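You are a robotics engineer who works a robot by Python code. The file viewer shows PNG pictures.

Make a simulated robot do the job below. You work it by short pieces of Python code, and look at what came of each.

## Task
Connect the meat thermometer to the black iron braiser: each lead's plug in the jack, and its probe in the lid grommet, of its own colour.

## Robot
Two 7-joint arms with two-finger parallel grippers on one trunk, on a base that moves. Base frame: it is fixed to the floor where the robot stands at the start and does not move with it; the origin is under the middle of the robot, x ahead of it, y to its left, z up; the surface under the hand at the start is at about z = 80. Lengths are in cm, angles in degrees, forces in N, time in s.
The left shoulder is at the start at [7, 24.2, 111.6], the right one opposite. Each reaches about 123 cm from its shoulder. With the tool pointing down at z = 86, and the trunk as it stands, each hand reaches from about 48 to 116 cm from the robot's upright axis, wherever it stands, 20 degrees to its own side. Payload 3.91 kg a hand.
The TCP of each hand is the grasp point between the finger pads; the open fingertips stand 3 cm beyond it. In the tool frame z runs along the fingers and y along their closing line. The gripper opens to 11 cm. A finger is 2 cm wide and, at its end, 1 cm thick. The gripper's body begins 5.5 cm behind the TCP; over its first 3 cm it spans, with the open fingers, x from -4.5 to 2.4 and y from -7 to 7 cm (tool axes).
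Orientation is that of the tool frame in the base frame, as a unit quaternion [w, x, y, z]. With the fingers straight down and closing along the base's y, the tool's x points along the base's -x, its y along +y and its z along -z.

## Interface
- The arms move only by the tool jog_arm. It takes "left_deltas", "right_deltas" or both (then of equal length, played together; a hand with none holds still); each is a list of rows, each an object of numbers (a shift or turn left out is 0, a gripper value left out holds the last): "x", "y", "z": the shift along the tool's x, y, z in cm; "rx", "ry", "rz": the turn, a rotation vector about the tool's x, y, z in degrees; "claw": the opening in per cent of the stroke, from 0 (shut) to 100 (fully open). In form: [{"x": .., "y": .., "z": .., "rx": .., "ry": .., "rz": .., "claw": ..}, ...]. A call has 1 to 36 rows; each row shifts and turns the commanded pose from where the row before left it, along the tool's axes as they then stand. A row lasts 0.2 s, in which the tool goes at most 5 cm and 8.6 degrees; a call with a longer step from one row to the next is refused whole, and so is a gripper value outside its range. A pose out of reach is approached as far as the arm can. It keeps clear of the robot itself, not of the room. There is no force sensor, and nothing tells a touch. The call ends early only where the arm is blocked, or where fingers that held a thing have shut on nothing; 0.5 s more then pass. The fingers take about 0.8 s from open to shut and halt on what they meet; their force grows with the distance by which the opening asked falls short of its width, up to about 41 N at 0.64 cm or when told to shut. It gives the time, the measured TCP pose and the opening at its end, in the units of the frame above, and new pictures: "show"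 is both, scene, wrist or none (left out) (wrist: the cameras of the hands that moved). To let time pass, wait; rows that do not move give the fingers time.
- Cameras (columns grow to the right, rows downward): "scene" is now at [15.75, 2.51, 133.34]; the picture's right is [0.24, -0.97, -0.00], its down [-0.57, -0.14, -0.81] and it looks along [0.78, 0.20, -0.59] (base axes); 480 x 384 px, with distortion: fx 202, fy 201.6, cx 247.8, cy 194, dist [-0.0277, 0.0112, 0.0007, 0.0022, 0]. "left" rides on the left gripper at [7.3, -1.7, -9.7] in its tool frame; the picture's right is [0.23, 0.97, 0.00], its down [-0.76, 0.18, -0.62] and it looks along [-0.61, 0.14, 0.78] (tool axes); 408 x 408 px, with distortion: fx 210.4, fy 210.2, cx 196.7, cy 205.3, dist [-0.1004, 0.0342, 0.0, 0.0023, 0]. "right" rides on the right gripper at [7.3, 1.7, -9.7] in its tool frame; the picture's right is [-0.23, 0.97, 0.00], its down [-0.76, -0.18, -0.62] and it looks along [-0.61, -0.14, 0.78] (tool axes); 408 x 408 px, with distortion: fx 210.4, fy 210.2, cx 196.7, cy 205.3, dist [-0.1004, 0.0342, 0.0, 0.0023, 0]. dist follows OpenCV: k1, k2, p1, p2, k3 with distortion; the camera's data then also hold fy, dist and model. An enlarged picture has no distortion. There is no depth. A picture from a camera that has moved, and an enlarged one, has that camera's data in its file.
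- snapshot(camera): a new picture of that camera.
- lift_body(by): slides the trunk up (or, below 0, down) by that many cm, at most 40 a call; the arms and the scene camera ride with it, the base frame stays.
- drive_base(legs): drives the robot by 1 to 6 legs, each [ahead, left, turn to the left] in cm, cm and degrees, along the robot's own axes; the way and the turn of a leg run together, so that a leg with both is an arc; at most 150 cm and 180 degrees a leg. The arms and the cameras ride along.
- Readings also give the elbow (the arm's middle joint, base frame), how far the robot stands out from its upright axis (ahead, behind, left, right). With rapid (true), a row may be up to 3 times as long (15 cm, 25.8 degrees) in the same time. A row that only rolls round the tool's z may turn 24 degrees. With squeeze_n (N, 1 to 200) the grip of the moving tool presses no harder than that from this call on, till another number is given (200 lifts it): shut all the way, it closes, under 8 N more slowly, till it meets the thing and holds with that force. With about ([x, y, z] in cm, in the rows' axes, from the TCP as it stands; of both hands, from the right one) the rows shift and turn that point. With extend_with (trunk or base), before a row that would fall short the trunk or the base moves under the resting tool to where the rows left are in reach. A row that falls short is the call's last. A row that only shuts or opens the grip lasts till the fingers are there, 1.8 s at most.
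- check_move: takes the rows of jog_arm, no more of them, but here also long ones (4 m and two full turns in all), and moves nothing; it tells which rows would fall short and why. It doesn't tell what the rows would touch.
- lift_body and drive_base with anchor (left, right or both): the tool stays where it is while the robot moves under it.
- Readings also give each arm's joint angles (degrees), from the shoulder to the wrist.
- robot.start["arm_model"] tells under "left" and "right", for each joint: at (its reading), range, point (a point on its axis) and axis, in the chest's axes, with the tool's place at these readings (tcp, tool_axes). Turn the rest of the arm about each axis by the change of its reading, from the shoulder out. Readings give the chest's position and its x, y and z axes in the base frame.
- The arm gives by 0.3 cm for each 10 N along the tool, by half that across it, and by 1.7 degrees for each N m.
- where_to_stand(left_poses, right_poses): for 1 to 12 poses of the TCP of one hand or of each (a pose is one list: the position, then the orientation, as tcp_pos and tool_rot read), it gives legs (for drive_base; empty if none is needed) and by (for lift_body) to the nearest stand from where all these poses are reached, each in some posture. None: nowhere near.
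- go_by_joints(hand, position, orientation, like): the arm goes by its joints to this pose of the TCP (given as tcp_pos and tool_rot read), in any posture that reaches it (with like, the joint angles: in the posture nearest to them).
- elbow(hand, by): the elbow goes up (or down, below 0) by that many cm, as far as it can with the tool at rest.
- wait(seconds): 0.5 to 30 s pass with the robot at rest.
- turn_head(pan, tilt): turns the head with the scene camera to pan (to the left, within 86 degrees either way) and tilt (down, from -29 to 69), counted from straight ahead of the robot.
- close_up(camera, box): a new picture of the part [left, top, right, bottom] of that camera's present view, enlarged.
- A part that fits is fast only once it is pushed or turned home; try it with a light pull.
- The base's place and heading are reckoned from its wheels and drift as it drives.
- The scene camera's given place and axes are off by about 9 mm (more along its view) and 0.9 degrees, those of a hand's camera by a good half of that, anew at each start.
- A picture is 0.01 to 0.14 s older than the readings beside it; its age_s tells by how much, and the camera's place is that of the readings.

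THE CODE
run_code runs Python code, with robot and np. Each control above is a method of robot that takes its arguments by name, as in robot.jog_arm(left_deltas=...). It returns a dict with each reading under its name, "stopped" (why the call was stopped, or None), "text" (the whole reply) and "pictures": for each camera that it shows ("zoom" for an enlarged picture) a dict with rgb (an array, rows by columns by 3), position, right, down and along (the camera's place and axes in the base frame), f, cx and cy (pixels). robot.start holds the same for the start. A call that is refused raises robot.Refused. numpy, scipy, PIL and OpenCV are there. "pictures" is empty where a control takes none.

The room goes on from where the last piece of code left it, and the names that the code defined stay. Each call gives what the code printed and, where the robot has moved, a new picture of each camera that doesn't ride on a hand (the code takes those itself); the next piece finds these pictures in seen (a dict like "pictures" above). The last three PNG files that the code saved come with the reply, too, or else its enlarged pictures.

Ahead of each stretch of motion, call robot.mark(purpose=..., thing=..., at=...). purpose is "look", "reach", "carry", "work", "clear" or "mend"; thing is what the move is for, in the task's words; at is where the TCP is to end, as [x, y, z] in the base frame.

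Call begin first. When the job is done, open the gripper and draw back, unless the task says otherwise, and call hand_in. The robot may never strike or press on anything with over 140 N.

Request:
begin()

```text
The code runs in /workdir/runs/start0.
time: 0.0
left_tcp_pos: [68.69, 40.28, 111.67]
left_tool_rot: [-0.001, 0.001, 1.0, 0.0]
left_finger_gap: 10.99
left_joint angles: [82.0, 62.7, -57.1, 110.2, 95.3, -115.1, 47.5]
left_elbow: [34.62, 70.91, 109.74]
right_tcp_pos: [76.96, -29.22, 111.93]
right_tool_rot: [0.0, 0.0, 1.0, -0.001]
right_finger_gap: 11.0
right_joint angles: [85.0, 48.4, -60.8, 101.2, -88.8, 115.3, -127.9]
right_elbow: [45.17, -62.65, 110.05]
trunk travel left (down, up): [-56.1, 37.9]
robot x, y, heading: [0.21, 0.27, 0.2]
stands out: [83.6, 27.0, 80.5, 72.2]
chest position: [1.11, 0.03, 111.53]
chest axes: [[1.0, 0.0, -0.0092], [0.0, 1.0, -0.0008], [0.0092, 0.0008, 1.0]]
head pan, tilt: [14.2, 35.6]
at 0 s; pictures: scene
```

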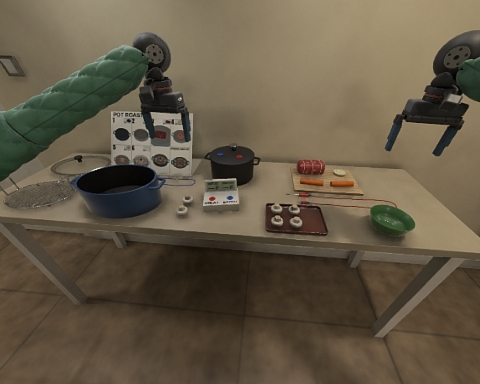

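```python
print(robot.start.keys())
print(robot.start['arm_model'])
from PIL import Image
import cv2
def save(p,name): Image.fromarray(np.asarray(p['rgb']).astype(np.uint8)).save(name)
def zoom(cam,box,name):
    r=robot.close_up(camera=cam,box=box); p=r['pictures']['zoom']; save(p,name); return p
z1=zoom('scene',[150,130,280,234],'z1.png')
z2=zoom('scene',[270,140,420,260],'z2.png')
z3=zoom('scene',[90,100,210,196],'z3.png')
print({k:(v if k!='rgb' else v.shape) for k,v in z1.items()})
print({k:(v if k!='rgb' else v.shape) for k,v in robot.start['pictures']['scene'].items()})
```

```text
dict_keys(['stopped', 'text', 'time', 'left_tcp_pos', 'left_tool_rot', 'left_finger_gap', 'left_joint angles', 'left_elbow', 'right_tcp_pos', 'right_tool_rot', 'right_finger_gap', 'right_joint angles', 'right_elbow', 'trunk travel left (down, up)', 'robot x, y, heading', 'stands out', 'chest position', 'chest axes', 'head pan, tilt', 'pictures', 'arm_model'])
{'left': {'at': [81.96, 62.71, -57.11, 110.17, 95.27, -115.1, 47.5], 'range': [[-66.0, 170.0], [-23.0, 147.0], [-147.0, 147.0], [2.0, 144.0], [-164.0, 164.0], [-115.0, 115.0], [-172.0, 172.0]], 'point': [[5.97, 15.5, 0.14], [5.97, 24.16, 0.15], [13.34, 38.58, -0.81], [33.56, 70.8, -1.42], [45.84, 62.73, 5.87], [66.35, 40.04, 20.59], [66.45, 40.05, 15.09]], 'axis': [[0.0, -1.0, -0.0008], [0.1308, -0.0008, 0.9914], [-0.4545, -0.8888, 0.0593], [0.3686, -0.2482, -0.8958], [-0.6044, 0.6682, -0.4338], [-0.7371, -0.6756, -0.0136], [-0.0173, -0.0013, 0.9999]], 'slides': [False, False, False, False, False, False, False], 'tcp': [66.68, 40.07, 1.6], 'tool_axes': [[-0.9999, -0.0001, -0.0173], [-0.0001, 1.0, 0.0013], [0.0173, 0.0013, -0.9999]]}, 'right': {'at': [84.95, 48.43, -60.76, 101.18, -88.79, 115.35, -127.94], 'range': [[-66.0, 170.0],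 [-23.0, 147.0], [-147.0, 147.0], [2.0, 144.0], [-164.0, 164.0], [-115.0, 115.0], [-172.0, 172.0]], 'point': [[5.97, -15.68, 0.12], [5.97, -24.34, 0.11], [16.7, -36.48, -0.75], [44.3, -62.65, -1.13], [55.96, -53.57, 5.99], [74.56, -29.38, 20.85], [74.65, -29.38, 15.35]], 'axis': [[0.0, -1.0, -0.0008], [-0.0788, 0.0008, -0.9969], [0.6614, -0.7481, -0.0529], [-0.2956, -0.3248, 0.8984], [0.548, 0.7127, 0.4379], [-0.7886, 0.6147, -0.0137], [0.0175, 0.0002, -0.9998]], 'slides': [False, False, False, False, False, False, False], 'tcp': [74.89, -29.38, 1.86], 'tool_axes': [[-0.9998, -0.0001, -0.0175], [-0.0001, 1.0, 0.0002], [0.0175, 0.0002, -0.9998]]}}
{'position': array([ 15.75,   2.51, 133.34]), 'right': array([ 0.2448, -0.9696, -0.0015]), 'down': array([-0.5719, -0.1432, -0.8077]), 'along': array([ 0.7829,  0.1986, -0.5896]), 'f': 736.8, 'cx': 361.7, 'cy': 236.5, 'age_s': 0.027, 'rgb': (384, 480, 3)}
{'position': array([ 15.75,   2.51, 133.34]), 'right': array([ 0.2448, -0.9696, -0.0015]), 'down': array([-0.5719, -0.1432, -0.8077]), 'along': array([ 0.7829,  0.1986, -0.5896]), 'f': 202.0, 'cx': 247.8, 'cy': 194.0, 'fy': 201.6, 'dist': array([-0.0277,  0.0112,  0.0007,  0.0022,  0.    ]), 'model': 'radial', 'age_s': 0.027, 'rgb': (384, 480, 3)}
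at 0 s; pictures: z1.png, z2.png, z3.png
```

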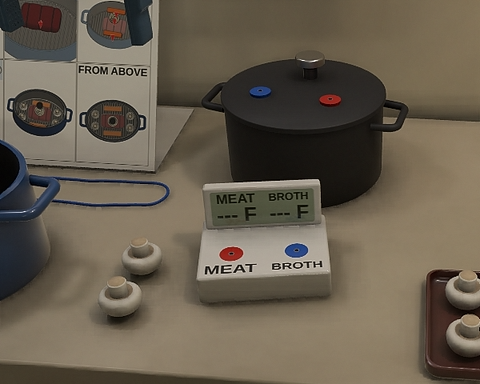

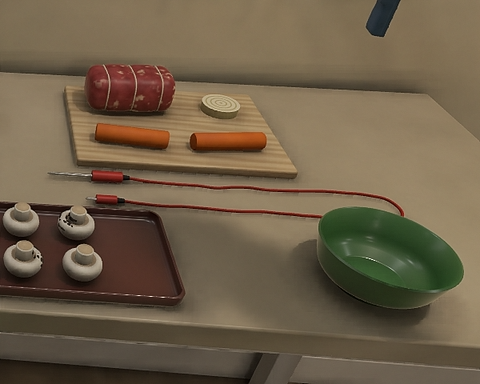

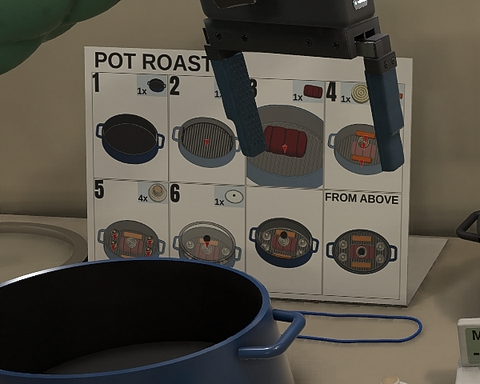

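```python
L0=robot.snapshot(camera='left')['pictures']['left']; R0=robot.snapshot(camera='right')['pictures']['right']
def up(p,name,s=2): Image.fromarray(cv2.resize(np.asarray(p['rgb']).astype(np.uint8),None,fx=s,fy=s,interpolation=cv2.INTER_CUBIC)).save(name)
up(L0,'l.png');up(R0,'r.png')
S0=robot.snapshot(camera='scene')['pictures']['scene']; up(S0,'s.png',2.5)
for p in (L0,R0): print({k:(v if k!='rgb' else v.shape) for k,v in p.items()})
```

```text
{'position': array([ 61.45,  38.51, 121.59]), 'right': array([-2.284e-01,  9.735e-01, -4.000e-04]), 'down': array([0.7624, 0.1792, 0.6218]), 'along': array([ 0.6055,  0.1417, -0.7831]), 'f': 210.4, 'cx': 196.7, 'cy': 205.3, 'fy': 210.2, 'dist': array([-0.1004,  0.0342,  0.    ,  0.0023,  0.    ]), 'model': 'radial', 'age_s': 0.037, 'rgb': (408, 408, 3)}
{'position': array([ 69.62, -27.6 , 121.86]), 'right': array([ 0.227 ,  0.9739, -0.0012]), 'down': array([ 0.7624, -0.1769,  0.6224]), 'along': array([ 0.6059, -0.1423, -0.7827]), 'f': 210.4, 'cx': 196.7, 'cy': 205.3, 'fy': 210.2, 'dist': array([-0.1004,  0.0342,  0.    ,  0.0023,  0.    ]), 'model': 'radial', 'age_s': 0.034, 'rgb': (408, 408, 3)}
at 0 s; pictures: l.png, r.png, s.png
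```

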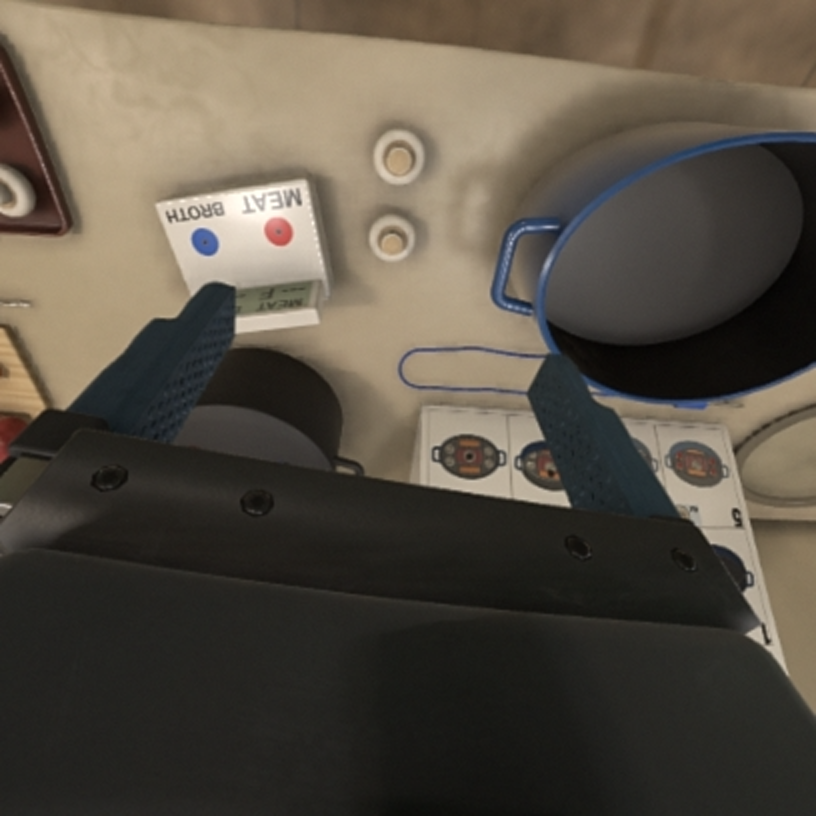

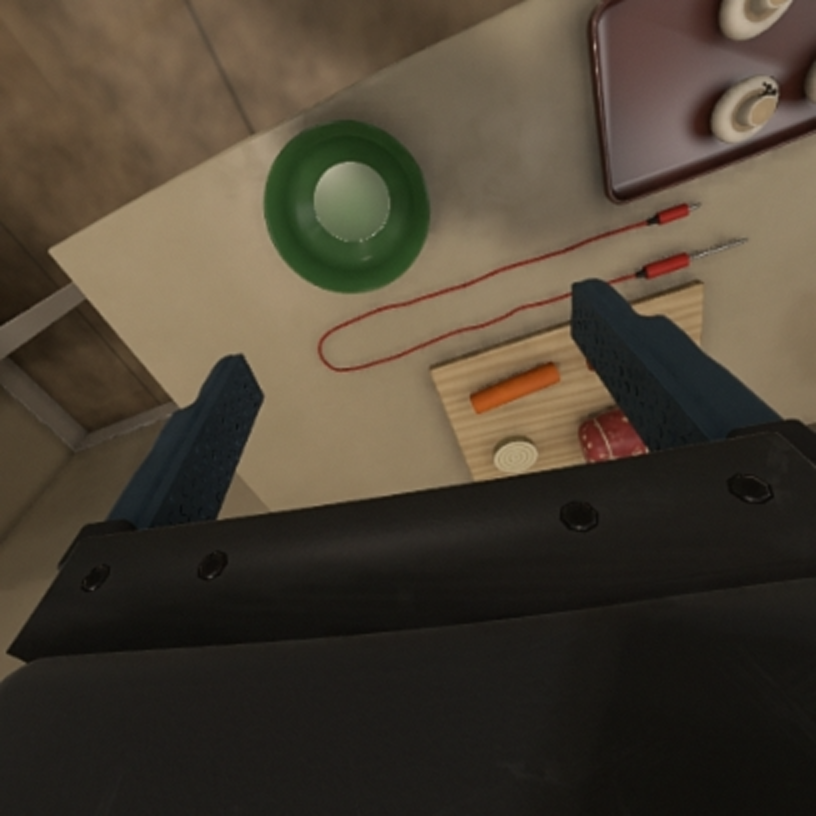

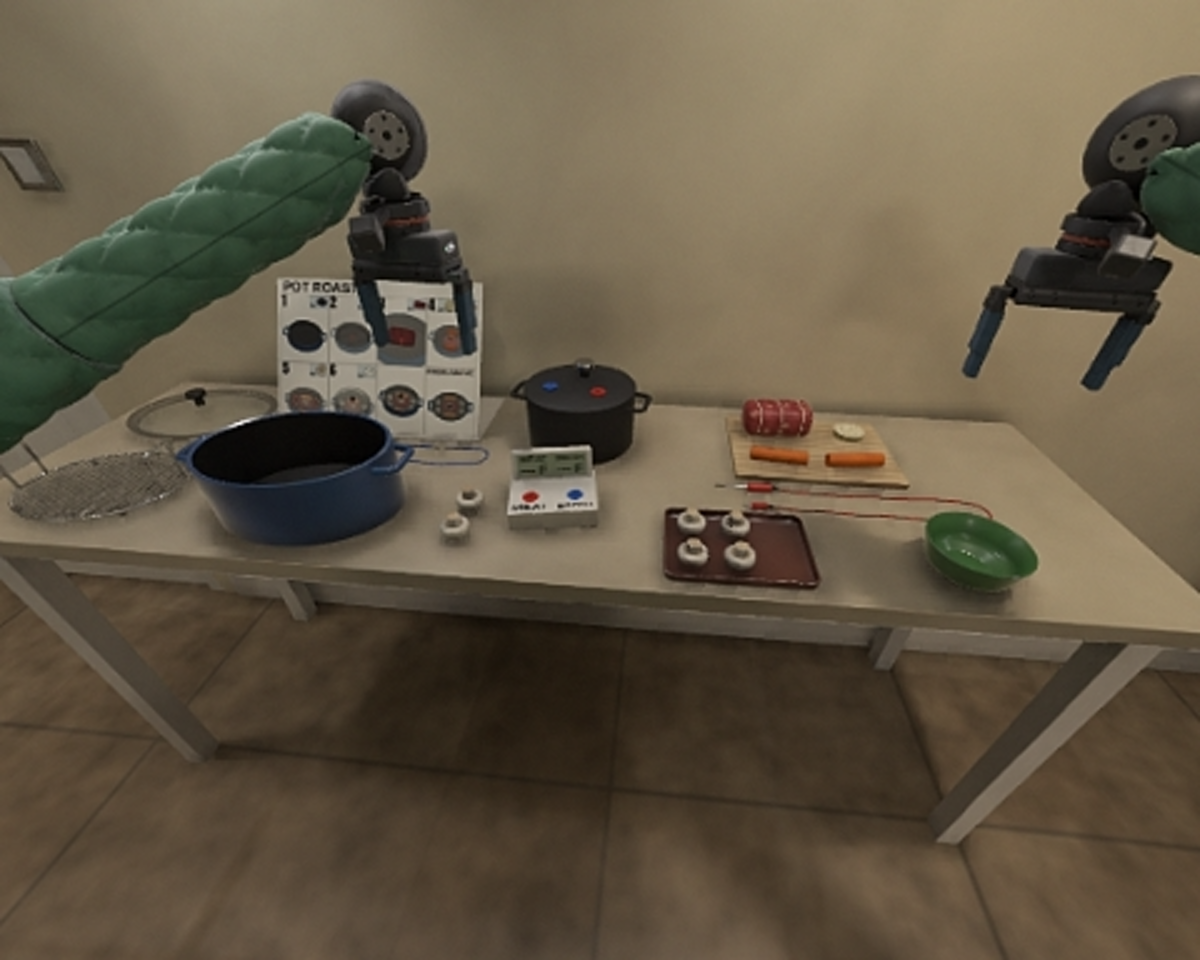

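```python
zr=zoom('right',[305,75,385,155],'a.png')
zl=zoom('left',[295,160,385,250],'b.png')
zl2=zoom('left',[70,75,170,175],'c.png')
for p,n in ((zr,'a.png'),(zl,'b.png'),(zl2,'c.png')): up(p,n,2); print({k:(v if k!='rgb' else v.shape) for k,v in p.items()})
```

```text
{'position': array([ 69.62, -27.6 , 121.86]), 'right': array([ 0.227 ,  0.9739, -0.0012]), 'down': array([ 0.7624, -0.1769,  0.6224]), 'along': array([ 0.6059, -0.1423, -0.7827]), 'f': 950.9, 'cx': -502.7, 'cy': 637.5, 'age_s': 0.034, 'rgb': (408, 408, 3)}
{'position': array([ 61.45,  38.51, 121.59]), 'right': array([-2.284e-01,  9.735e-01, -4.000e-04]), 'down': array([0.7624, 0.1792, 0.6218]), 'along': array([ 0.6055,  0.1417, -0.7831]), 'f': 860.1, 'cx': -409.2, 'cy': 205.2, 'age_s': 0.037, 'rgb': (408, 408, 3)}
{'position': array([ 61.45,  38.51, 121.59]), 'right': array([-2.284e-01,  9.735e-01, -4.000e-04]), 'down': array([0.7624, 0.1792, 0.6218]), 'along': array([ 0.6055,  0.1417, -0.7831]), 'f': 787.8, 'cx': 508.2, 'cy': 521.7, 'age_s': 0.037, 'rgb': (408, 408, 3)}
at 0 s; pictures: a.png, b.png, c.png
```

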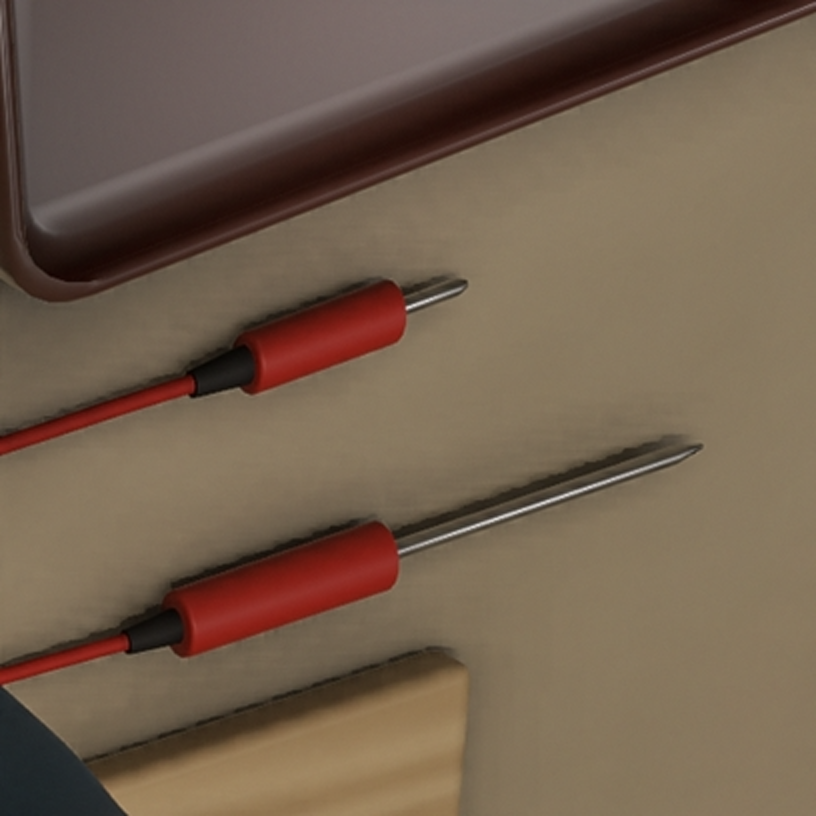

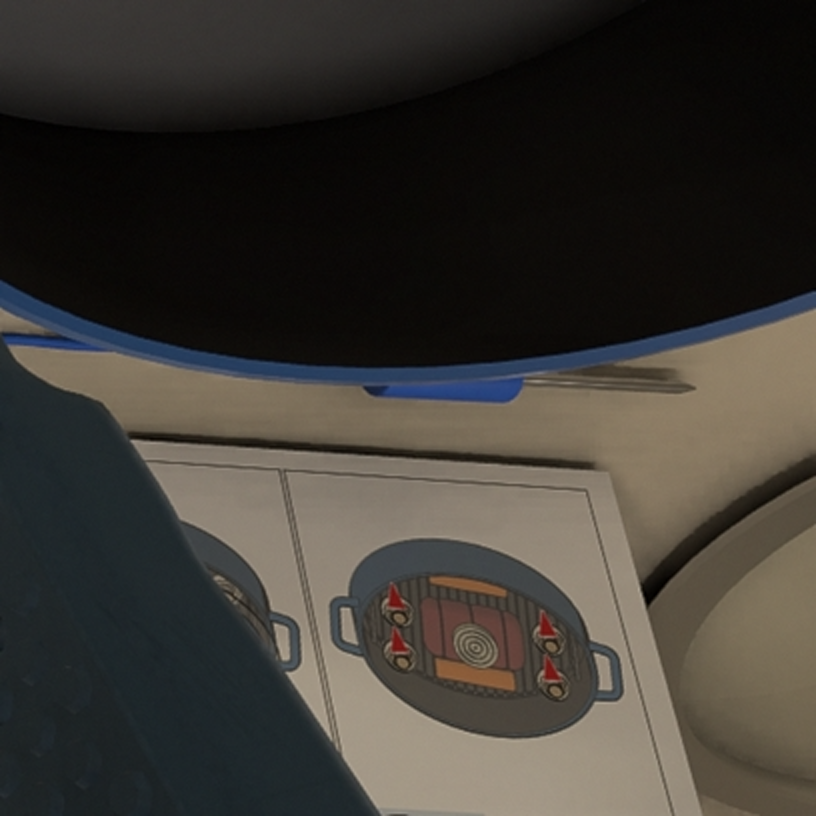

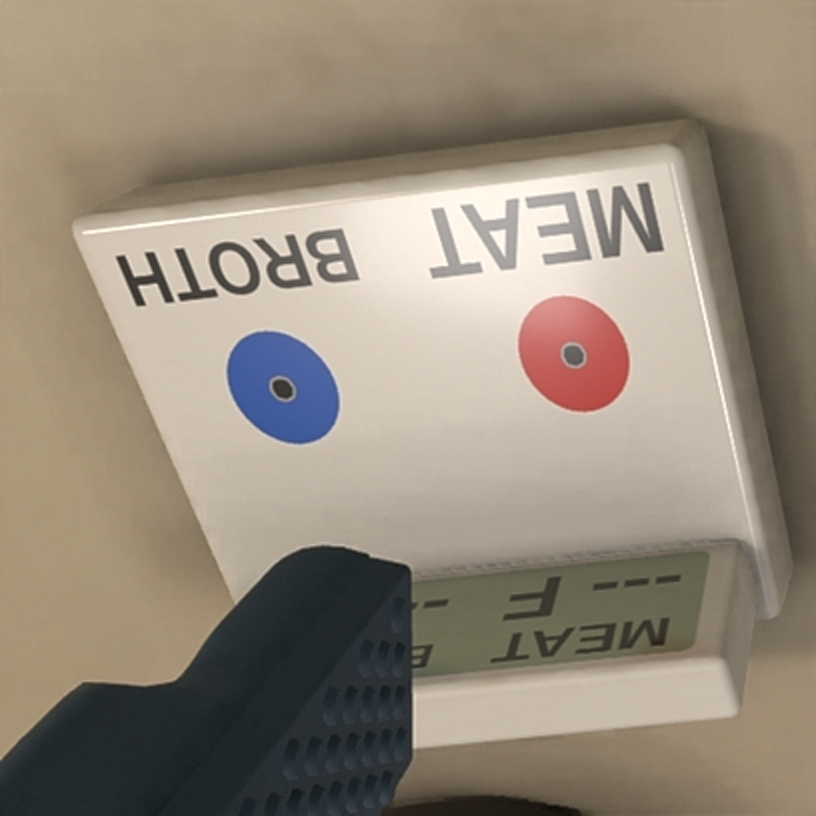

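```python
from scipy.spatial.transform import Rotation as Rot, Slerp
np.set_printoptions(precision=2,suppress=True,linewidth=160)
def ray(p,u,v,s=1):
    # u,v in picture upscaled by s
    u=(u+0.5)/s-0.5; v=(v+0.5)/s-0.5
    if 'dist' in p:
        K=np.array([[p['f'],0,p['cx']],[0,p.get('fy',p['f']),p['cy']],[0,0,1]])
        x,y=cv2.undistortPointsIter(np.array([[[u,v]]],float),K,np.array(p['dist'],float),None,None,(3,100,1e-9))[0,0]
    else:
        x=(u-p['cx'])/p['f']; y=(v-p['cy'])/p['f']
    d=x*np.array(p['right'])+y*np.array(p['down'])+np.array(p['along'])
    return np.array(p['position'],float),d/np.linalg.norm(d)
def onz(p,u,v,z,s=1):
    o,d=ray(p,u,v,s); return o+d*(z-o[2])/d[2]
def tri(*rays):
    A=np.zeros((3,3));b=np.zeros(3)
    for o,d in rays:
        M=np.eye(3)-np.outer(d,d);A+=M;b+=M@o
    x=np.linalg.solve(A,b)
    return x,[round(float(np.linalg.norm(np.cross(x-o,d))),2) for o,d in rays]
def proj(p,X,s=1):
    X=np.atleast_2d(np.array(X,float))-np.array(p['position'])
    c=np.stack([X@p['right'],X@p['down'],X@p['along']],1)
    K=np.array([[p['f'],0,p['cx']],[0,p.get('fy',p['f']),p['cy']],[0,0,1]])
    uv=cv2.projectPoints(c,np.zeros(3),np.zeros(3),K,np.array(p.get('dist',np.zeros(5)),float))[0][:,0]
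    return (uv+0.5)*s-0.5
print('red jack',tri(ray(zl2,574,355,2),ray(z1,231,253.5)))
print('blue jack',tri(ray(zl2,283,388,2),ray(z1,296,250)))
print('red probe tip',tri(ray(zr,703,446,2),ray(z2,48,173)))
print('red probe front',tri(ray(zr,396,551,2),ray(z2,92,175)))
print('red probe relief end',tri(ray(zr,126,642,2),ray(z2,131,178)))
print('red plug tip',tri(ray(zr,467,285,2),ray(z2,86,198)))
print('red plug relief end',tri(ray(zr,192,385,2),ray(z2,126,201)))
for n,uv in dict(ptip=(703,446),pfront=(392,551),pback=(176,625),prel=(126,642),gtip=(467,285),gfront=(400,305),gback=(245,366),grel=(192,385)).items(): print(n,onz(zr,*uv,80.75,2))
for n,uv in dict(ptip=(695,388),pfront=(522,382),pback=(385,378),card1=(608,470),card2=(130,440)).items(): print(n,onz(zl,*uv,80.75,2))
print('blue loop',onz(L0,400,370,80,2),onz(L0,480,348,80,2),onz(L0,480,390,80,2),onz(L0,545,357,80,2))
print('card',onz(L0,422,405,80,2),onz(L0,724,424,80,2))
print('card scene',onz(S0,480,441,80,2.5))
print('red loop',onz(R0,318,350,80,2))
print('table',onz(R0,50,250,80,2),onz(R0,525,0,80,2),onz(L0,816,88,80,2),onz(L0,100,10,80,2), onz(S0,1010,422,80,2.5),onz(S0,190,383,80,2.5))
print('pot handle',tri(ray(L0,498,298,2),ray(S0,412,450,2.5)),tri(ray(L0,517,228,2),ray(S0,399,469,2.5)))
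```

```text
red jack (array([72.91, 31.36, 85.54]), [0.05, 0.05])
blue jack (array([75.26, 24.99, 85.34]), [0.1, 0.1])
red probe tip (array([88.3 ,  4.  , 81.26]), [0.42, 0.42])
red probe front (array([88.96, -1.86, 81.56]), [0.37, 0.37])
red probe relief end (array([89.75, -7.04, 81.44]), [0.35, 0.35])
red plug tip (array([83.99, -1.39, 81.25]), [0.41, 0.41])
red plug relief end (array([84.61, -6.42, 81.34]), [0.33, 0.33])
ptip [88.21  3.93 80.75]
pfront [89.04 -1.81 80.75]
pback [89.68 -6.02 80.75]
prel [89.82 -7.03 80.75]
gtip [83.89 -1.49 80.75]
gfront [83.98 -2.68 80.75]
gback [84.47 -5.46 80.75]
grel [84.6  -6.43 80.75]
ptip [81.8  89.86 80.75]
pfront [82.79 84.65 80.75]
pback [83.59 80.57 80.75]
card1 [85.16 89.68 80.75]
card2 [87.48 74.51 80.75]
blue loop [87.45 45.32 80.  ] [82.48 53.44 80.  ] [88.01 55.49 80.  ] [81.81 61.22 80.  ]
card [91.86 49.23 80.  ] [85.54 90.19 80.  ]
card scene [94.72 52.21 80.  ]
red loop [ 91.34 -41.66  80.  ]
table [ 73.36 -64.96  80.  ] [ 66.11 -16.91  80.  ] [52.94 71.74 80.  ] [61.21 15.65 80.  ] [130.33 -56.31  80.  ] [103.26 138.72  80.  ]
pot handle (array([71.58, 49.18, 92.46]), [0.48, 0.48]) (array([66.75, 48.54, 92.15]), [0.28, 0.28])
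at 0 s; pictures: none, as the robot has not moved
```

```python
g1=zoom('scene',[370,60,480,165],'a.png'); up(g1,'a.png',2)
g2=zoom('scene',[115,65,215,150],'b.png'); up(g2,'b.png',2)
g3=zoom('left',[290,200,408,345],'c.png'); up(g3,'c.png',2)
```

```text
at 0 s; pictures: a.png, b.png, c.png
```

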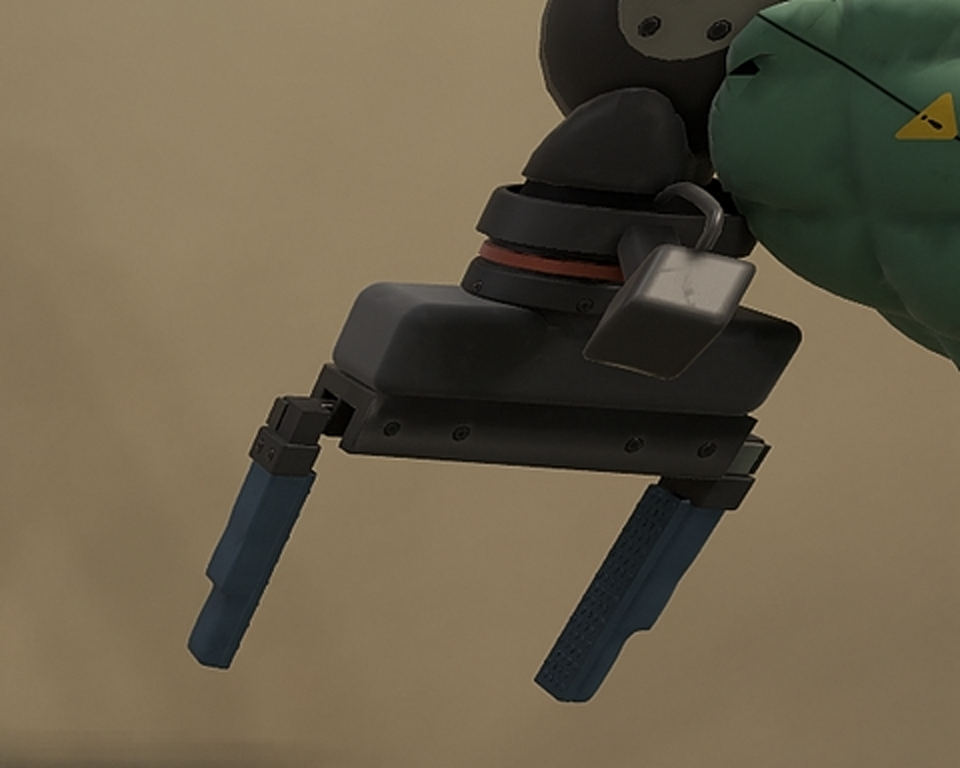

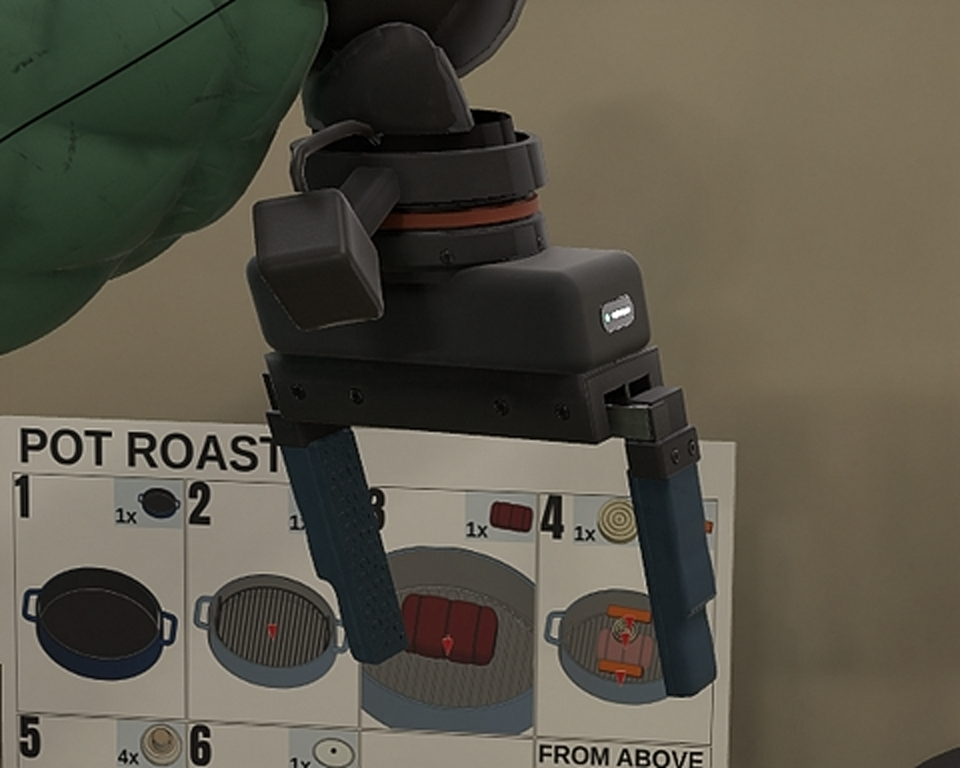

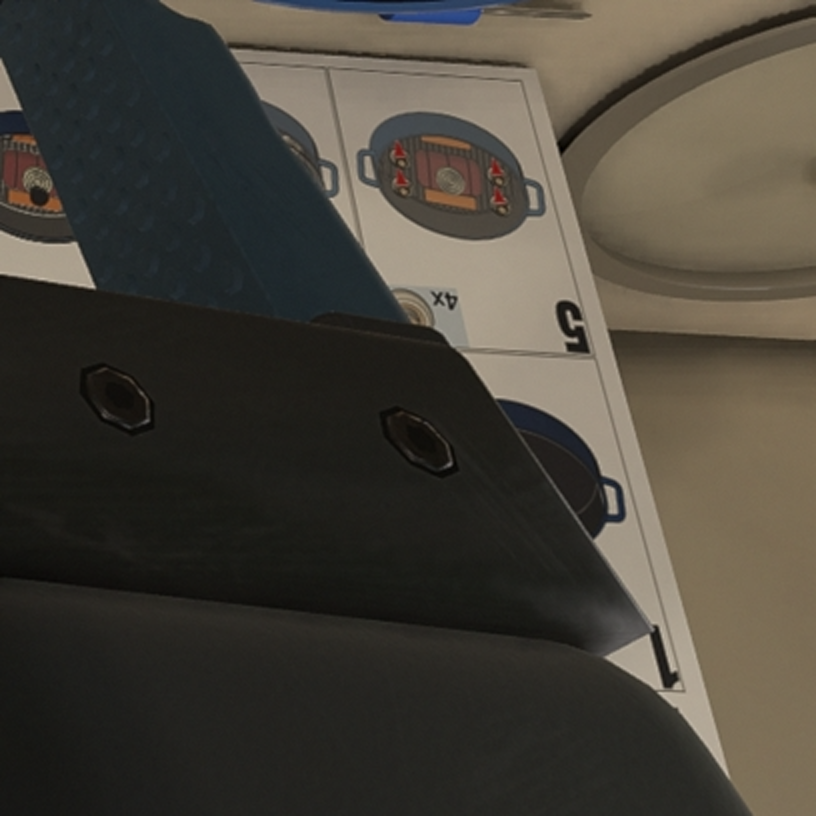

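```python
th=np.radians(8.6); N=np.array([np.cos(th),np.sin(th),0]); T=np.array([-np.sin(th),np.cos(th),0]); Z=np.array([0,0,1.])
def nt(X): X=np.array(X); return np.stack([X@N,X@T,X@Z],-1)
a=tri(ray(g3,684,691,2),ray(g2,13,474,2)); b=tri(ray(g3,594,359,2),ray(g2,17,713,2))
print(a,nt(a[0])); print(b,nt(b[0])); print(nt(onz(g3,535,68,80,2)))
print('probe',nt(onz(zl,522,382,80.75,2)),nt(onz(zl,385,378,80.75,2)))
# pot rim
ptsL=[(541,300),(548,262),(575,222),(625,182),(690,152),(760,138),(810,136),(548,338),(600,388),(660,400),(700,399),(760,387),(810,367)]
ptsS=[(187,462),(200,441),(240,422),(300,412),(350,413),(385,425),(394,440),(380,461),(340,477),(280,487),(230,485),(198,475)]
for z in (92,93,94,95):
    A=nt([onz(L0,*p,z,2) for p in ptsL]);B=nt([onz(S0,*p,z,2.5) for p in ptsS])
    print(z,cv2.fitEllipse(A[:,:2].astype(np.float32)),cv2.fitEllipse(B[:,:2].astype(np.float32)))
for z in (92,93,94,95,96): print(z,onz(z1,260,91,z),onz(z1,330,99,z),onz(z1,222,97,z),onz(z1,386,92,z),onz(z1,305,130,z))
print('base front',onz(z1,335,204,80),onz(z1,382,165,80))
# gripper dims
def qR(q): return Rot.from_quat([q[1],q[2],q[3],q[0]])
def intool(p,u,v,s,pos,q,xt):
    o,d=ray(p,u,v,s);Rm=qR(q).inv();o=Rm.apply(o-np.array(pos));d=Rm.apply(d);return o+d*(xt-o[0])/d[0]
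st=robot.start
for n,uv,x in (('bodyL',(380,395),2.4),('bodyR',(762,415),2.4),('bodyTR',(800,335),2.4),('railL',(348,453),1.7),('railR',(728,475),1.7),('tipL',(228,667),1),('tipR',(560,701),1),('tipR2',(535,682),-1),('cam',(584,356),7.3),('cam',(678,378),7.3)):
    print(n,intool(g1,*uv,2,st['right_tcp_pos'],st['right_tool_rot'],x))
f1=zoom('left',[255,165,325,235],'a.png'); up(f1,'a.png',2)
f2=zoom('right',[85,165,155,235],'b.png'); up(f2,'b.png',2)
f3=zoom('scene',[195,132,275,196],'c.png'); up(f3,'c.png',2)
```

```text
(array([ 99.23,  92.84, 104.39]), [1.56, 1.56]) [112.    76.96 104.39]
(array([90.55, 88.92, 94.53]), [1.49, 1.49]) [102.83  74.38  94.53]
[98.18 76.76 80.  ]
probe [94.52 71.32 80.75] [94.7  67.16 80.75]
92 ((76.459228515625, 54.8697395324707), (20.543603897094727, 28.570554733276367), 1.344393014907837) ((78.36360931396484, 58.50740432739258), (22.59834861755371, 32.871307373046875), 176.46939086914062)
93 ((76.12325286865234, 53.99168014526367), (19.849328994750977, 27.605003356933594), 1.344364047050476) ((76.85379791259766, 57.095191955566406), (22.05170249938965, 32.0761604309082), 176.46937561035156)
94 ((75.78727722167969, 53.113624572753906), (19.155054092407227, 26.63945770263672), 1.344417691230774) ((75.343994140625, 55.682979583740234), (21.50505256652832, 31.281017303466797), 176.4694061279297)
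95 ((75.45130157470703, 52.23556900024414), (18.46077537536621, 25.673913955688477), 1.3443775177001953) ((73.83419036865234, 54.27077102661133), (20.958404541015625, 30.48587417602539), 176.46934509277344)
92 [98.65 37.2  92.  ] [98.57 27.67 92.  ] [95.78 41.31 92.  ] [102.33  21.17  92.  ] [89.79 28.21 92.  ]
93 [96.64 36.36 93.  ] [96.57 27.06 93.  ] [93.84 40.37 93.  ] [100.23  20.72  93.  ] [88.   27.59 93.  ]
94 [94.64 35.52 94.  ] [94.56 26.45 94.  ] [91.9  39.43 94.  ] [98.14 20.27 94.  ] [86.21 26.97 94.  ]
95 [92.63 34.68 95.  ] [92.56 25.84 95.  ] [89.97 38.49 95.  ] [96.04 19.82 95.  ] [84.42 26.35 95.  ]
96 [90.63 33.84 96.  ] [90.56 25.23 96.  ] [88.03 37.55 96.  ] [93.95 19.37 96.  ] [82.63 25.73 96.  ]
base front [92.71 25.63 80.  ] [103.92  21.89  80.  ]
bodyL [ 2.4   5.82 -8.54]
bodyR [ 2.4  -4.95 -8.56]
bodyTR [  2.4   -4.68 -10.94]
railL [ 1.7   5.68 -6.46]
railR [ 1.7  -5.46 -6.5 ]
tipL [1.   6.13 1.83]
tipR [ 1.   -4.99  2.  ]
tipR2 [-1.   -5.07  2.12]
cam [  7.3    3.25 -11.  ]
cam [  7.3    0.65 -10.52]
at 0 s; pictures: a.png, b.png, c.png
```

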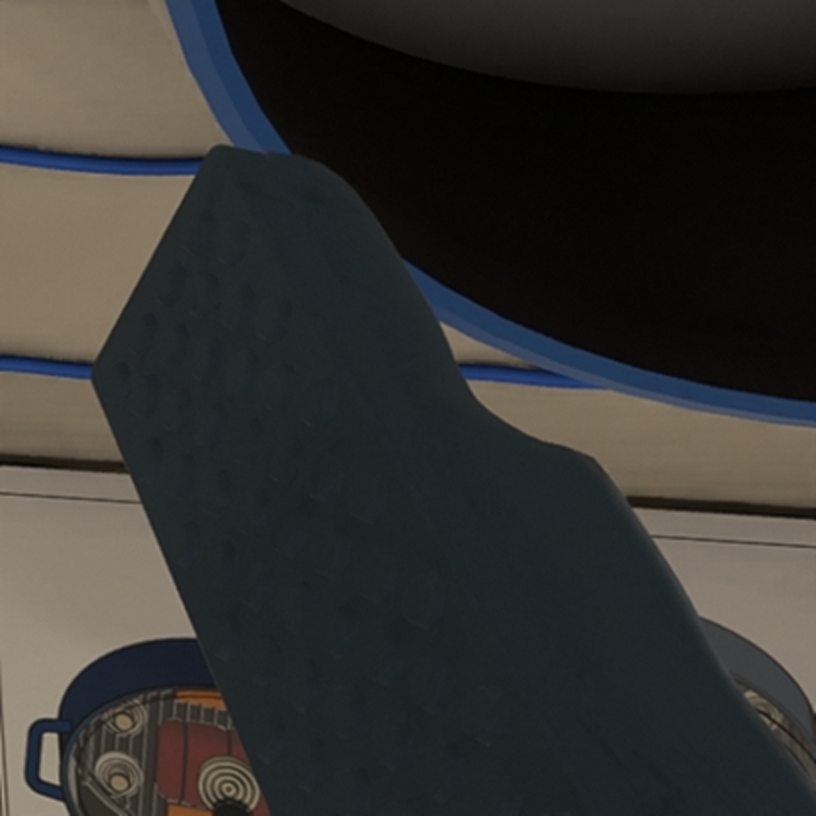

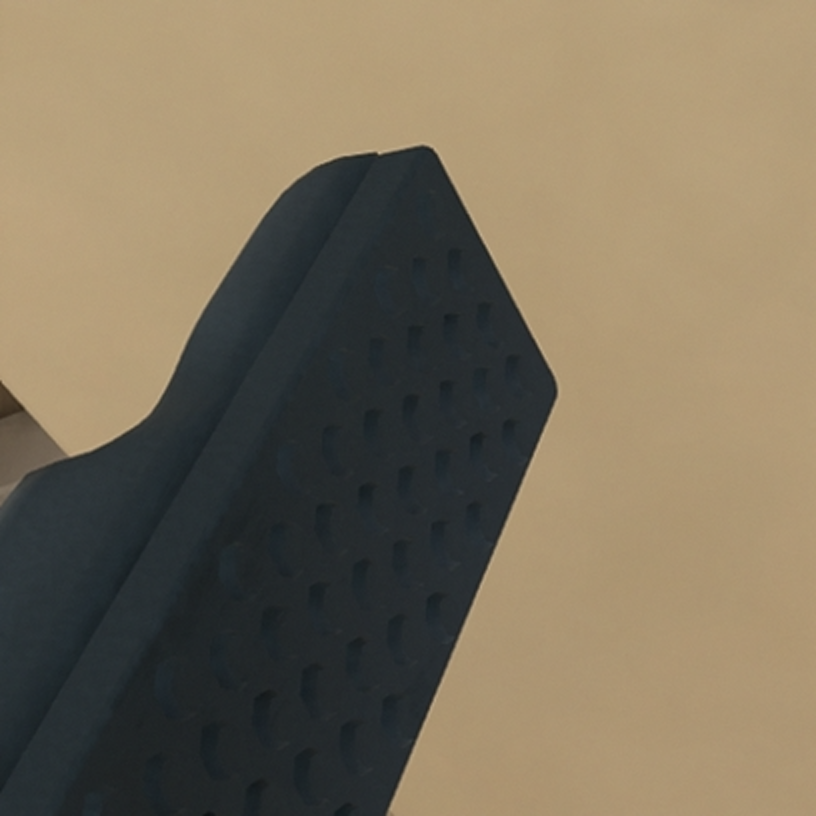

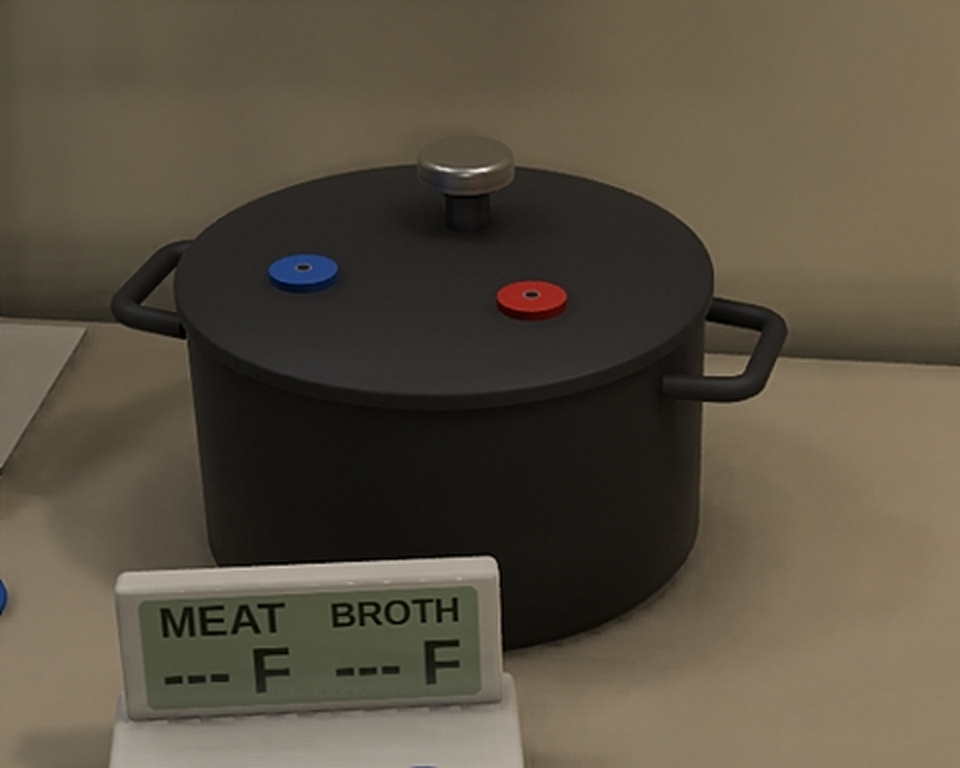

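```python
f4=zoom('left',[75,125,145,195],'a.png'); up(f4,'a.png',2)
f5=zoom('right',[265,125,335,195],'b.png'); up(f5,'b.png',2)
def ortho(p,z,xr=(50,125),yr=(-55,105),s=7):
    xs=np.arange(xr[1],xr[0],-1/s);ys=np.arange(yr[1],yr[0],-1/s)
    YY,XX=np.meshgrid(ys,xs);P=np.stack([XX.ravel(),YY.ravel(),np.full(XX.size,z)],1)
    uv=proj(p,P).astype(np.float32).reshape(XX.shape+(2,))
    im=cv2.remap(np.asarray(p['rgb']).astype(np.uint8),uv[...,0],uv[...,1],cv2.INTER_CUBIC)
    for x in range(int(np.ceil(xr[0]/10)*10),int(xr[1]),10):
        v=int((xr[1]-x)*s);cv2.line(im,(0,v),(im.shape[1],v),(255,255,0),1);cv2.putText(im,str(x),(2,v-2),0,0.4,(255,255,255))
    for y in range(int(np.ceil(yr[0]/10)*10),int(yr[1]),10):
        u=int((yr[1]-y)*s);cv2.line(im,(u,0),(u,im.shape[0]),(255,255,0),1);cv2.putText(im,str(y),(u+2,10),0,0.4,(255,255,255))
    return im
Image.fromarray(ortho(S0,81)).save('c.png')
```

```text
at 0 s; pictures: a.png, b.png, c.png
```

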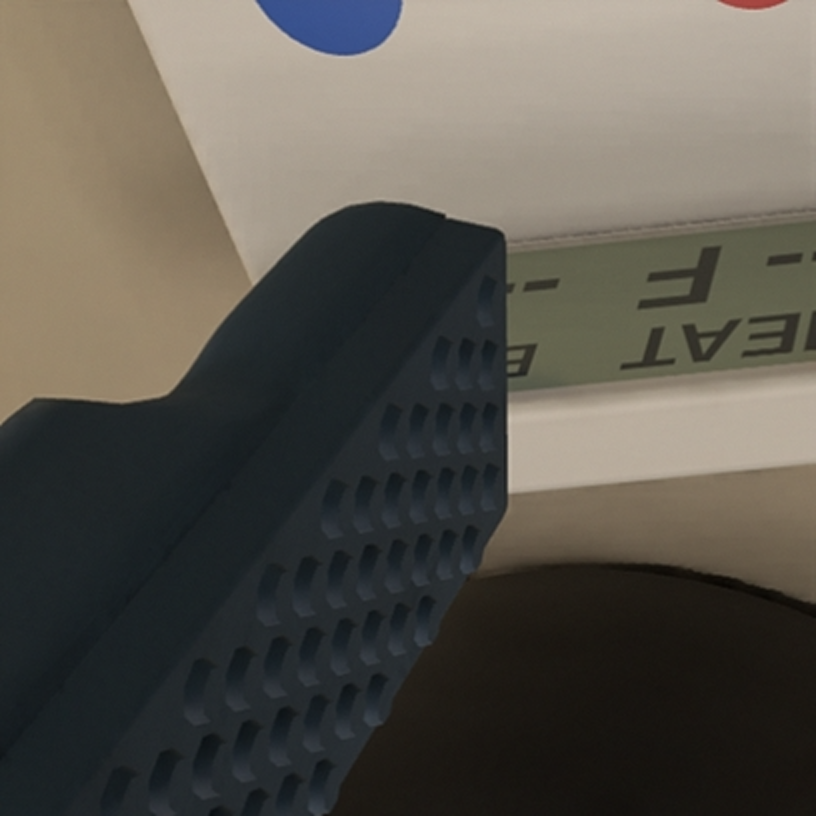

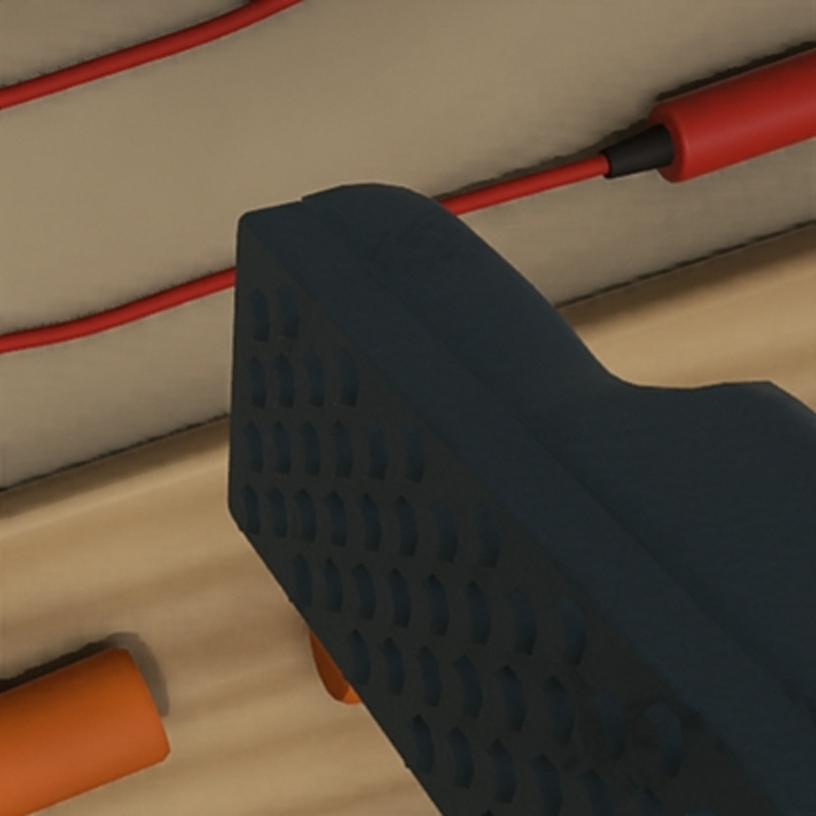

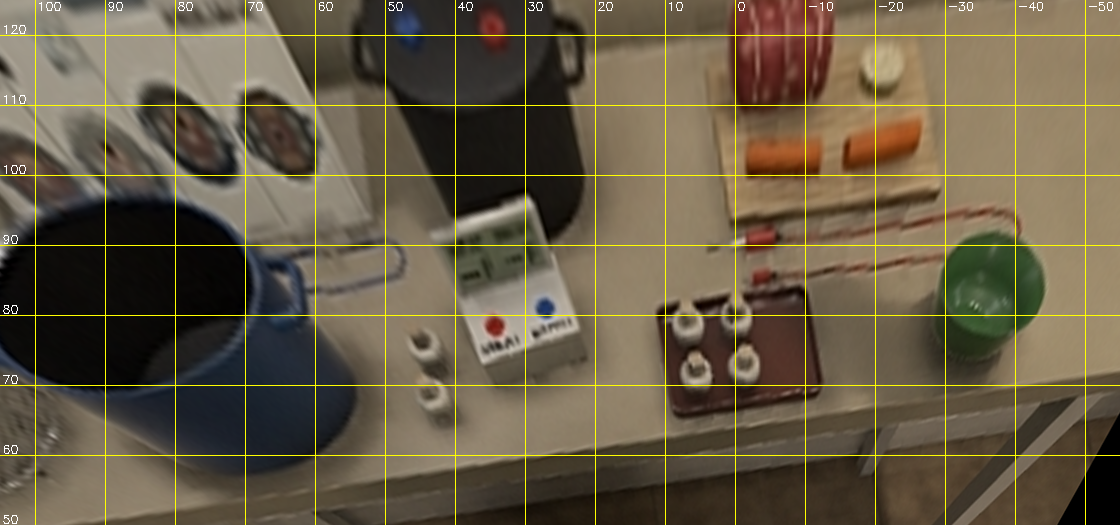

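```python
from scipy.optimize import least_squares
CAL={'left':np.zeros(6),'right':np.zeros(6),'scene':np.zeros(6)}
def camR(p):
    M=np.stack([p['right'],p['down'],p['along']],1).astype(float);u,s,vt=np.linalg.svd(M);return u@vt
def fix(p,cam,c=None):
    c=CAL[cam] if c is None else c
    M=camR(p);q=dict(p);q['position']=np.array(p['position'])+M@c[:3];M2=M@Rot.from_rotvec(np.radians(c[3:])).as_matrix()
    q['right'],q['down'],q['along']=M2[:,0],M2[:,1],M2[:,2];return q
def camdir(p,u,v,s):
    o,d=ray(p,u,v,s);d=np.linalg.solve(np.stack([p['right'],p['down'],p['along']],1),d);return d/np.linalg.norm(d)
def pose(r,h): return np.array(r[h+'_tcp_pos'],float),qR(r[h+'_tool_rot'])
MOUNT={}
for h,p in (('left',L0),('right',R0)):
    P,R_=pose(st,h);MOUNT[h]=(R_.inv().apply(p['position']-P),R_.inv().as_matrix()@camR(p));print(h,MOUNT[h][0].round(3),MOUNT[h][1].T.round(4).tolist())
OBS=[]  # (cam,pic,name,dir,sigma_rad)
def ob(cam,p,name,u,v,s=2,sig=1.0): OBS.append((cam,p,name,camdir(p,u,v,s),sig/p['f']))
FOBS=[] # (hand,dir,sx,sy,halfgap)
def fob(h,p,u,v,sx,sy,g,s=2): FOBS.append((h,camdir(p,u,v,s),sx,sy,g))
fob('left',f1,211,144,1,1,5.5);fob('left',f1,90,375,-1,1,5.5);fob('left',f4,505,231,1,-1,5.5);fob('left',f4,508,508,-1,-1,5.5)
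fob('right',f2,432,143,1,-1,5.5);fob('right',f2,560,389,-1,-1,5.5);fob('right',f5,240,213,1,1,5.5);fob('right',f5,228,512,-1,1,5.5)
ob('left',zl2,'rj',574,355);ob('scene',z1,'rj',231,253.5,1);ob('left',zl2,'bj',283,388);ob('scene',z1,'bj',296,250,1)
ob('right',zr,'rpt',703,446);ob('scene',z2,'rpt',48,173,1);ob('right',zr,'rpr',126,642);ob('scene',z2,'rpr',131,178,1)
ob('right',zr,'rgt',467,285);ob('scene',z2,'rgt',86,198,1);ob('right',zr,'rgr',192,385);ob('scene',z2,'rgr',126,201,1)
ob('left',g3,'card1',684,691);ob('scene',g2,'card1',13,474);ob('left',g3,'card5',594,359);ob('scene',g2,'card5',17,713)
ob('scene',f3,'bg',303,267);ob('scene',f3,'rg',531,295)
PRI={'rpr':[(2,80.6,0.4)],'rgr':[(2,80.6,0.4)],'bg':[(2,93.5,3)],'rg':[(2,93.5,3)]}
KNOWN=[] # (cam,pic,dir,world,sig)
Pr,Rr=pose(st,'right');Pl,Rl=pose(st,'left')
for uv,t in (((229,667),(1,5.5,3)),((560,702),(1,-5.5,3)),((534,682),(-1,-5.5,3))): KNOWN.append(('scene',g1,camdir(g1,*uv,2),Pr+Rr.apply(t),0.002))
for uv,t in (((379,664),(1,5.5,3)),((407,651),(-1,5.5,3)),((667,696),(1,-5.5,3))): KNOWN.append(('scene',g2,camdir(g2,*uv,2),Pl+Rl.apply(t),0.002))
PTS={}
def BA(verbose=True):
    names=sorted({o[2] for o in OBS});cams=['left','right','scene']
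    keys=sorted({(o[0],)+tuple(np.round(o[1]['position'],2)) for o in OBS});
    for n in names:
        if n not in PTS:
            o=[o for o in OBS if o[2]==n][0];d=camR(o[1])@o[3];z=[a[1] for a in PRI.get(n,[]) if a[0]==2];z=z[0] if z else 85
            PTS[n]=o[1]['position']+d*min(150,abs((z-o[1]['position'][2])/d[2]))
    x0=np.concatenate([CAL[c] for c in cams]+[[1,3,0]]+[PTS[n] for n in names]+[np.zeros(6*len(keys))]);k0=21+3*len(names)
    pre=[(cams.index(c),camR(p),np.array(p['position']),names.index(n),d,s,keys.index((c,)+tuple(np.round(p['position'],2)))) for c,p,n,d,s in OBS]
    def res(x):
        r=[];C=x[:18].reshape(3,6);RC=Rot.from_rotvec(np.radians(C[:,3:])).as_matrix();w,zt,dg=x[18:21];X=x[21:k0].reshape(-1,3);E=x[k0:].reshape(-1,6)
        RE=Rot.from_rotvec(np.radians(E[:,3:])).as_matrix()
        for ci,M,o,ni,d,s,ki in pre:
            v=RC[ci].T@(RE[ki].T@(M.T@(X[ni]-o)-E[ki,:3])-C[ci,:3]);r+=list((v/np.linalg.norm(v)-d)/s)
        for h,d,sx,sy,g in FOBS:
            ci=cams.index(h);v=RC[ci].T@(MOUNT[h][1].T@(np.array([sx*w,sy*(g+dg),zt])-MOUNT[h][0])-C[ci,:3]);r+=list((v/np.linalg.norm(v)-d)/0.001)
        for c,p,d,W,s in KNOWN:
            ci=cams.index(c);v=RC[ci].T@(camR(p).T@(W-p['position'])-C[ci,:3]);r+=list((v/np.linalg.norm(v)-d)/s)
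        r+=list(C[0]/0.35)+list(C[1]/0.35)+list(C[2]/0.7)+[(w-1)/0.08,(zt-3)/0.05,dg/0.03]
        r+=list((E/np.array([.04,.04,.04,.1,.1,.1])).ravel())
        for n,L in PRI.items():
            if n in names:
                for ax,val,s in L: r.append((X[names.index(n),ax]-val)/s)
        return np.array(r)
    so=least_squares(res,x0);x=so.x;sd=np.sqrt(np.diag(np.linalg.pinv(so.jac.T@so.jac)))
    for i,c in enumerate(cams): CAL[c]=x[6*i:6*i+6]
    for i,n in enumerate(names): PTS[n]=x[21+3*i:24+3*i]
    if verbose:
        print('cost',round(so.cost,1),'finger',x[18:21])
        for i,c in enumerate(cams): print(c,CAL[c],sd[6*i:6*i+6])
        for i,n in enumerate(names): print(n,PTS[n],sd[21+3*i:24+3*i],'nt',nt(PTS[n]))
        e=np.linalg.norm(so.fun[:3*(len(OBS)+len(FOBS)+len(KNOWN))].reshape(-1,3),axis=1);print('res',e.round(1))
BA()
```

```text
left [ 7.26 -1.78 -9.91] [[0.2304, 0.9731, 0.0009], [-0.7608, 0.1807, -0.6234], [-0.6068, 0.1429, 0.7819]]
right [ 7.34  1.6  -9.93] [[-0.227, 0.9739, -0.0007], [-0.7624, -0.1782, -0.6221], [-0.6059, -0.1407, 0.783]]
cost 11.3 finger [0.96 2.99 0.02]
left [ 0.08  0.12 -0.09 -0.23  0.06  0.05] [0.07 0.08 0.09 0.27 0.24 0.09]
right [-0.22  0.15  0.69  0.25 -0.18 -0.06] [0.07 0.08 0.08 0.3  0.24 0.09]
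scene [-0.31  0.76  0.92 -0.36  0.77 -0.25] [0.39 0.35 0.15 0.32 0.27 0.11]
bg [92.67 33.77 93.5 ] [5.96 2.4  3.  ] nt [96.68 19.54 93.5 ]
bj [76.19 24.42 83.28] [0.19 0.13 0.24] nt [78.99 12.75 83.28]
card1 [100.54  93.63 102.97] [1.65 2.21 0.73] nt [113.41  77.54 102.97]
card5 [93.76 92.45 91.51] [0.95 1.49 0.74] nt [106.53  77.39  91.51]
rg [92.6  25.02 93.5 ] [5.95 1.72 3.  ] nt [95.3  10.89 93.5 ]
rgr [84.79 -7.01 80.4 ] [0.23 0.15 0.23] nt [ 82.79 -19.61  80.4 ]
rgt [84.15 -2.   80.25] [0.24 0.16 0.26] nt [ 82.9  -14.56  80.25]
rj [73.89 31.02 83.26] [0.18 0.12 0.25] nt [77.7  19.62 83.26]
rpr [89.92 -7.68 80.5 ] [0.25 0.16 0.24] nt [ 87.76 -21.04  80.5 ]
rpt [88.43  3.35 80.28] [0.26 0.18 0.27] nt [87.94 -9.91 80.28]
res [0.  0.  0.1 0.2 0.  0.1 0.1 0.4 0.1 0.3 0.2 0.6 0.1 0.1 0.4 0.4 0.  0.  0.6 0.8 0.7 0.7 0.3 0.5 0.7 0.5 1.2 0.2 0.6 0.6 1.6 1.3]
at 0 s; pictures: none, as the robot has not moved
```

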